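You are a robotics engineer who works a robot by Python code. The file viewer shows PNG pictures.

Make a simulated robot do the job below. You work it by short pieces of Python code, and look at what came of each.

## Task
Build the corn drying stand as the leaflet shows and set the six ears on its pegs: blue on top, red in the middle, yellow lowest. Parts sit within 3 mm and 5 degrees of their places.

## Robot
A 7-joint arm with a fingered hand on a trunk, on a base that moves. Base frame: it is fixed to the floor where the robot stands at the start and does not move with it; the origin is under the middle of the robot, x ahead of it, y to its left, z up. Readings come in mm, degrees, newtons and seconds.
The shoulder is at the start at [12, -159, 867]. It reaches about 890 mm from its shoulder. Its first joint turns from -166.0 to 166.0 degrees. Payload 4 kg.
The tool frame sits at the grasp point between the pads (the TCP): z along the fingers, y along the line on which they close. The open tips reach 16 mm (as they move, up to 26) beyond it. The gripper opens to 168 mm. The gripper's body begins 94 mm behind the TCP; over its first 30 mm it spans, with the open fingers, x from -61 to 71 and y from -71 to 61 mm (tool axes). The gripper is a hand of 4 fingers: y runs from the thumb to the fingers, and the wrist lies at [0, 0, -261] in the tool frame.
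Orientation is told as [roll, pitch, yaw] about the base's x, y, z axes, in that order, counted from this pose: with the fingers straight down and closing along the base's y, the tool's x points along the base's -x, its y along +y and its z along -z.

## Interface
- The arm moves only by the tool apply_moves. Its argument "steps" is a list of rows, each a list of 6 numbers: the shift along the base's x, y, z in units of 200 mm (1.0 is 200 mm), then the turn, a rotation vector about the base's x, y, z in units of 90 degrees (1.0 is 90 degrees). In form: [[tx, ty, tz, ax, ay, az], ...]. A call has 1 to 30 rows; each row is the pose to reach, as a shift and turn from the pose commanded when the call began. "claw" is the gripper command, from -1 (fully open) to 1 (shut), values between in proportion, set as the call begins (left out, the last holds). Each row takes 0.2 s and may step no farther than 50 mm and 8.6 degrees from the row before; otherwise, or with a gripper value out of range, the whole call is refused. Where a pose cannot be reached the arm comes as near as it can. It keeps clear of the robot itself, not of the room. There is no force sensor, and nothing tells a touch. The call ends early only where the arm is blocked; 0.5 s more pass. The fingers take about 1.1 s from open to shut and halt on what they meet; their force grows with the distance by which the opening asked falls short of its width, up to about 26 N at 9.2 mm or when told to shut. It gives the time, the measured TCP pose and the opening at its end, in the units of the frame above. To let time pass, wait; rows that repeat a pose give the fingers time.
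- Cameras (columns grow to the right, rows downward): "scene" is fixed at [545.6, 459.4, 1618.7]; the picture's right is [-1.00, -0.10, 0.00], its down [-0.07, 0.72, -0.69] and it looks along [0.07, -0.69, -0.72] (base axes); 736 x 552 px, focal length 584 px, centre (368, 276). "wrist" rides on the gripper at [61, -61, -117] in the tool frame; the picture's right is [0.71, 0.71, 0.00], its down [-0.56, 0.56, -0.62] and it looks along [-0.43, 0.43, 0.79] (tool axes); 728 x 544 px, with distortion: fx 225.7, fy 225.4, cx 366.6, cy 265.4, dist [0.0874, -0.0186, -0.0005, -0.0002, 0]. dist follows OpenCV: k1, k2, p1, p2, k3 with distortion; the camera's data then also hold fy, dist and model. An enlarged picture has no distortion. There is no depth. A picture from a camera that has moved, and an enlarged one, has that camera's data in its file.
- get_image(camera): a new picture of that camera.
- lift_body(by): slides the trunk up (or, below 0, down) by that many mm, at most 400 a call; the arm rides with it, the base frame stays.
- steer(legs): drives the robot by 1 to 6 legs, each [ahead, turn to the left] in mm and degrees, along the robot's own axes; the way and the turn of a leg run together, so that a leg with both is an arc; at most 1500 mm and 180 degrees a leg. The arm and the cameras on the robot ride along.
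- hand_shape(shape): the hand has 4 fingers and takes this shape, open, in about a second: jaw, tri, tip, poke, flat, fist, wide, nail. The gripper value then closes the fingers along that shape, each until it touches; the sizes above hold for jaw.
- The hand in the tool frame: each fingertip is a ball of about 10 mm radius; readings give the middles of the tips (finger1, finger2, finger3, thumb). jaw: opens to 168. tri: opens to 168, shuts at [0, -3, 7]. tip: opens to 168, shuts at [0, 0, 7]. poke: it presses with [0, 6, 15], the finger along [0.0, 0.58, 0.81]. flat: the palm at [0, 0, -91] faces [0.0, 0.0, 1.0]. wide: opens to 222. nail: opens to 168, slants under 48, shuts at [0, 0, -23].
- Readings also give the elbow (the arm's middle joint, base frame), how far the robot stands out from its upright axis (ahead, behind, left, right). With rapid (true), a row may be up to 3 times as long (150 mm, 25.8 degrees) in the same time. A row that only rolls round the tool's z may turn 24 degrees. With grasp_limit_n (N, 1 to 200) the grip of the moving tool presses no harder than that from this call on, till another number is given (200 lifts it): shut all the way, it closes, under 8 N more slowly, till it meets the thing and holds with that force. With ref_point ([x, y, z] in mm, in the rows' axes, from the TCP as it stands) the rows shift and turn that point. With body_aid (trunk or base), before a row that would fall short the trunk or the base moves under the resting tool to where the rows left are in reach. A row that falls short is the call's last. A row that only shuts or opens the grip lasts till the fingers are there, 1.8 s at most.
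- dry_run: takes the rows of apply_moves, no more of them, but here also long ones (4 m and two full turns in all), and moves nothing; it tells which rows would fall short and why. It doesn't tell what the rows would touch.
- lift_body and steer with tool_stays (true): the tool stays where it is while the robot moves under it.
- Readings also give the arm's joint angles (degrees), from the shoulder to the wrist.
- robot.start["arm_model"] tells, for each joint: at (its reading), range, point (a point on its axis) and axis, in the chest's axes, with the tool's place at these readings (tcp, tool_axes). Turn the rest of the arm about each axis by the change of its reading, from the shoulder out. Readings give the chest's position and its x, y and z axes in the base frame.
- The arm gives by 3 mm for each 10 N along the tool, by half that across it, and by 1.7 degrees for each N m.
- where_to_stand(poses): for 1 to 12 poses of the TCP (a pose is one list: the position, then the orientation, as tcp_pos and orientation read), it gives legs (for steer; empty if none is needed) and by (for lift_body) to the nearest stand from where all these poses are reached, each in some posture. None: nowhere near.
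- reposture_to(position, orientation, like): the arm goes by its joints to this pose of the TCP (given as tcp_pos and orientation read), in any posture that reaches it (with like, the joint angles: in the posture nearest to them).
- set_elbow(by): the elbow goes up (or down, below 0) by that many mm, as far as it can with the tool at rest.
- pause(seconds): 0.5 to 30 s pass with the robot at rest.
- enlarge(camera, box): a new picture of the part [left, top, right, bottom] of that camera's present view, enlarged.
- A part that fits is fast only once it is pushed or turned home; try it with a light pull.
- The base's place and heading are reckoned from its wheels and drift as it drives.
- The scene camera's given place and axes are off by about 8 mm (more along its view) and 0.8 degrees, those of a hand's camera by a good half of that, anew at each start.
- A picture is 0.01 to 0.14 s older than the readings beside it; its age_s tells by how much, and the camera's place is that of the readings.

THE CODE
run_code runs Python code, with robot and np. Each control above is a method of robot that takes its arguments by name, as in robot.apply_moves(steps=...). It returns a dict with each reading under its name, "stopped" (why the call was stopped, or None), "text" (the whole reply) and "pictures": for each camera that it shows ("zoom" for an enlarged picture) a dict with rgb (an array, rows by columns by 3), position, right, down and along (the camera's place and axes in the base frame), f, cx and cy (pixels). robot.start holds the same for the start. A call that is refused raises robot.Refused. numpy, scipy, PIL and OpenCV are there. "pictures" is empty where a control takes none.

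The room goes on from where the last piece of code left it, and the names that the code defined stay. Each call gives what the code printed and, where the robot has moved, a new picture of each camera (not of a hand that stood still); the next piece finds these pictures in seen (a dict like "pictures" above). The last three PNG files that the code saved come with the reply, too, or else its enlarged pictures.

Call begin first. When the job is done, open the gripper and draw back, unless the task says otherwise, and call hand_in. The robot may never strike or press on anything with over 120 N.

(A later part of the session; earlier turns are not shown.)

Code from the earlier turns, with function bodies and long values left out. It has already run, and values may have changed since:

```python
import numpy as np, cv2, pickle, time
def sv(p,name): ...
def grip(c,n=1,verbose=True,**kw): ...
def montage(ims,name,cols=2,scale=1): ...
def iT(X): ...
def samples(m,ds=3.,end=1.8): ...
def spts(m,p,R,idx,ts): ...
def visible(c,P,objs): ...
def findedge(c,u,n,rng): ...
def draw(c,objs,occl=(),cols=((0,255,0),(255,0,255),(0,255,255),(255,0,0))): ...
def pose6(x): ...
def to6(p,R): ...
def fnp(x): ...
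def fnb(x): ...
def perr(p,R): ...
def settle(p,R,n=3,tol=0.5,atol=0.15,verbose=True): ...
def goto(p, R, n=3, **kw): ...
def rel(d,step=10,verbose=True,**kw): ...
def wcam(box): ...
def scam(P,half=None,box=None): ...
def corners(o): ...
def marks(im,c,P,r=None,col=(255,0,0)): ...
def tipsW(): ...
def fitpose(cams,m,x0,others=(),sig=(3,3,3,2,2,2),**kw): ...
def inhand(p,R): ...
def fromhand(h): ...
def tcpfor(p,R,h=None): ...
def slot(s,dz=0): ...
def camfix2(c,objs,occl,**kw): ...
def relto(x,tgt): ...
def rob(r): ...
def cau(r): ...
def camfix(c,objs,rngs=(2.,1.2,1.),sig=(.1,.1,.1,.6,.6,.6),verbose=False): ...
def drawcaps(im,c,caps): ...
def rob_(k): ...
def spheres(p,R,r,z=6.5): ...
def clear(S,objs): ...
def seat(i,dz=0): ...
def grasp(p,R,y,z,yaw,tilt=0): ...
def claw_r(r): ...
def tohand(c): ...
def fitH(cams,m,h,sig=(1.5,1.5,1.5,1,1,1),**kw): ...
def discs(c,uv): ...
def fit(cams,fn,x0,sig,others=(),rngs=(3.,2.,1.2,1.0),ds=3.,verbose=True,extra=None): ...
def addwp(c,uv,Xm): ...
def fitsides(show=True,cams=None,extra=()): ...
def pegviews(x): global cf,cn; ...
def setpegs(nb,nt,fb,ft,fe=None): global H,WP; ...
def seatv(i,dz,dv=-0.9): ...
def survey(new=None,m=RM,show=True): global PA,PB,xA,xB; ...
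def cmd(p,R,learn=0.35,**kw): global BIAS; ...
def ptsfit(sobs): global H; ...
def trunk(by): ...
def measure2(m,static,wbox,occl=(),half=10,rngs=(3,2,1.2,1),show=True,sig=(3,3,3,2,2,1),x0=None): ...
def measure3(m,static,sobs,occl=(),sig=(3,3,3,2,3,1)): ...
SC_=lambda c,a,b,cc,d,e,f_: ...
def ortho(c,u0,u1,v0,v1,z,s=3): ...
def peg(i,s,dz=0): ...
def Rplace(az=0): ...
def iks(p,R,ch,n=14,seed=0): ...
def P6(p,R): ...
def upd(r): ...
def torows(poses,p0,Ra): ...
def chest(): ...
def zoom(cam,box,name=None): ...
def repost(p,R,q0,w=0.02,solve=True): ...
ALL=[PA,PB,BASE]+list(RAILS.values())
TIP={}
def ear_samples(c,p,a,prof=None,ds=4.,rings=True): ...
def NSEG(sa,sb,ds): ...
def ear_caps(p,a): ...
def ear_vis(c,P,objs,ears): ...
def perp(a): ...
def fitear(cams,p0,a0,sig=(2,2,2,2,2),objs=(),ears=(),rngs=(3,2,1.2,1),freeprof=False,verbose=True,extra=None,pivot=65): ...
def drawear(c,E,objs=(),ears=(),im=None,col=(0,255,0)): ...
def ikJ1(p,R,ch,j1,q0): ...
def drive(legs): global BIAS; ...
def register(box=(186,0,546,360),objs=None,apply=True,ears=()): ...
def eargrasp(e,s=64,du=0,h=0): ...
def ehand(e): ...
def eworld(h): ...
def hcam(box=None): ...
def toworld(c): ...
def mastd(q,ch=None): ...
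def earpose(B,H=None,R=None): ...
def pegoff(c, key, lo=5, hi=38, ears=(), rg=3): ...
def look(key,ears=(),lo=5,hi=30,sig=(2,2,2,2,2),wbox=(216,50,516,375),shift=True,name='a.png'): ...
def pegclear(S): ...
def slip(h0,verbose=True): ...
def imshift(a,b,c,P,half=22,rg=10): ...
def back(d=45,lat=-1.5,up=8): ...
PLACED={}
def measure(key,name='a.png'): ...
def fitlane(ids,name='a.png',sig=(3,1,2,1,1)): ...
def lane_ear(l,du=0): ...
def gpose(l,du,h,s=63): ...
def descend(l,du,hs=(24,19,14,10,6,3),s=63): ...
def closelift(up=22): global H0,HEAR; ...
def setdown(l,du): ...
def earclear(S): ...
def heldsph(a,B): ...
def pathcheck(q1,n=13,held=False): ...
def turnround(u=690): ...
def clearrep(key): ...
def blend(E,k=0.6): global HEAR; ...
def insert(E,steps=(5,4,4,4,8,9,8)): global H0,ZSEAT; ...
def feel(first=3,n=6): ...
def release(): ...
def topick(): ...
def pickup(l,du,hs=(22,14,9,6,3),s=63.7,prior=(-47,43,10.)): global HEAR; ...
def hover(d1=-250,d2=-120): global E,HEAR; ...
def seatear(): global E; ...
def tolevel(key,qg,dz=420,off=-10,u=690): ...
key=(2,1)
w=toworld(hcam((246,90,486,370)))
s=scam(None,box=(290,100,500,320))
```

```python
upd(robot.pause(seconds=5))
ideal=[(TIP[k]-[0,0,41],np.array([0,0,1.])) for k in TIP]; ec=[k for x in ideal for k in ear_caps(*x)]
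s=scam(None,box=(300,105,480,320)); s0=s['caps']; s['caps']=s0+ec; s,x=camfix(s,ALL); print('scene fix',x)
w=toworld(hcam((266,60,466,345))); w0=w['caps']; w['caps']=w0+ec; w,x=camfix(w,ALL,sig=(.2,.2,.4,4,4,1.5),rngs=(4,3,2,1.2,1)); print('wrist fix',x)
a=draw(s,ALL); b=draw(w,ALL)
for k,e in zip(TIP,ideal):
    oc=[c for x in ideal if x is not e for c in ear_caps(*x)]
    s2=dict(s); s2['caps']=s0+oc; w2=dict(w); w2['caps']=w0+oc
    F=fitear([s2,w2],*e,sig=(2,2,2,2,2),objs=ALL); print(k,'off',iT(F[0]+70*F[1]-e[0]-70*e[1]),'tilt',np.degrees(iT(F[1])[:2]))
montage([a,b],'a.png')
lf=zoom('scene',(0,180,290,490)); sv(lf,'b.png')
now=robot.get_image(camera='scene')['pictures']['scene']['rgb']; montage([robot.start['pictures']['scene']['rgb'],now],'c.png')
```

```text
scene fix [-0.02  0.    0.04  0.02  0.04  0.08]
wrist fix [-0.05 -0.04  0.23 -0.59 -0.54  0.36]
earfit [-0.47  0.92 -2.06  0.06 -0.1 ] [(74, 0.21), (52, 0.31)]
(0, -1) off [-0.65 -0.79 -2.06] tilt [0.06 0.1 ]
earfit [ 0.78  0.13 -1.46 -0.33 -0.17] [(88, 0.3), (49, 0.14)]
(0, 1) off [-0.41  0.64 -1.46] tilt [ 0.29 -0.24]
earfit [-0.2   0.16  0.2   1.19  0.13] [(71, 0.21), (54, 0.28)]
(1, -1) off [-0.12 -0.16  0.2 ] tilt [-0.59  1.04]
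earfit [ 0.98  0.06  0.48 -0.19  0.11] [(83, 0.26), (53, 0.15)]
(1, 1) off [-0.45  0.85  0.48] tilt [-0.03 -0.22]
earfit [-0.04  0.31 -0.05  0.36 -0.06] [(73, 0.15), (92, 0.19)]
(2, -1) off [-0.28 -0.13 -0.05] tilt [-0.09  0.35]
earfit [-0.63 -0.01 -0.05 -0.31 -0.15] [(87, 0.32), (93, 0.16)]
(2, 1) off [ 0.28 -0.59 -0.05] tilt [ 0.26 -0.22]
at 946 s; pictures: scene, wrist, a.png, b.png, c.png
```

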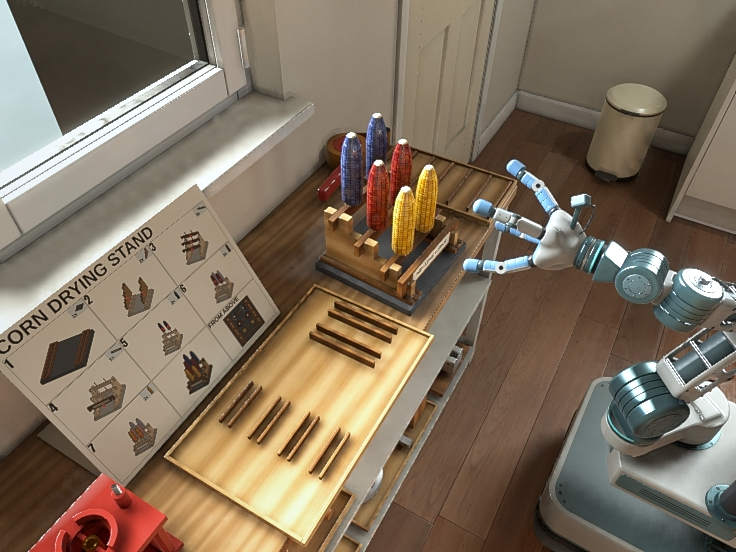

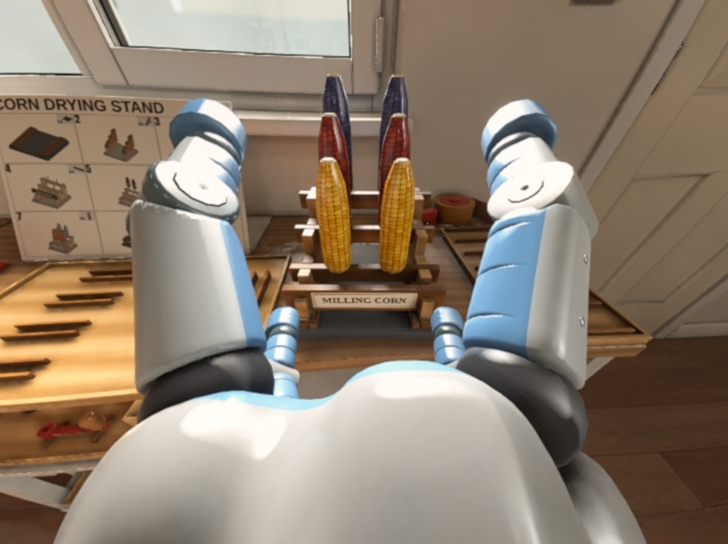

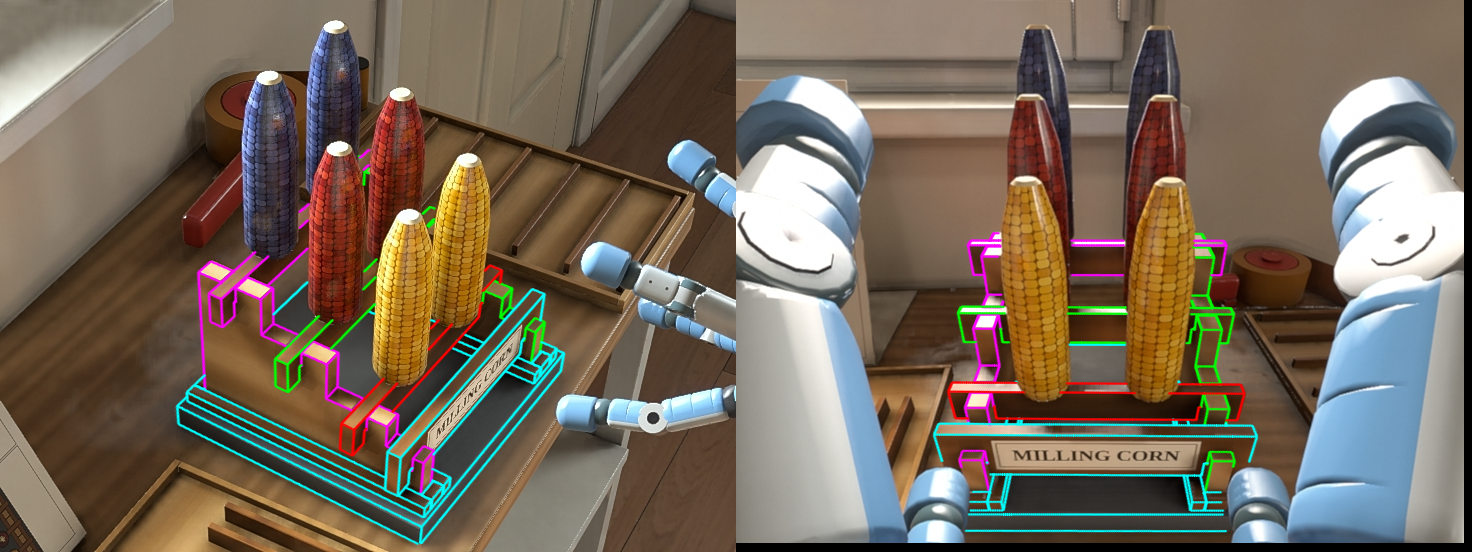

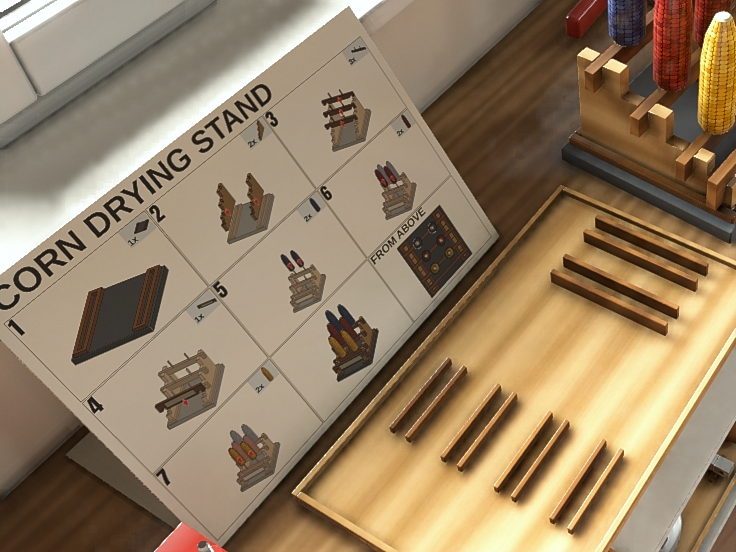

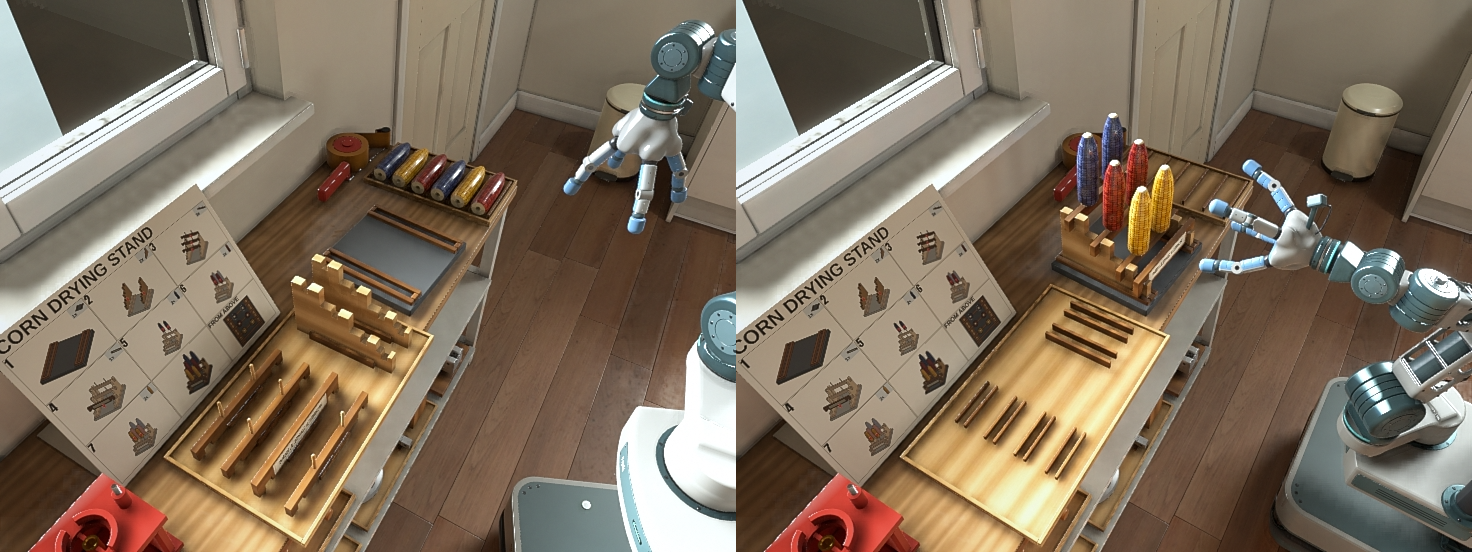

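Request:
hand_in()

```text
Handed in.
```

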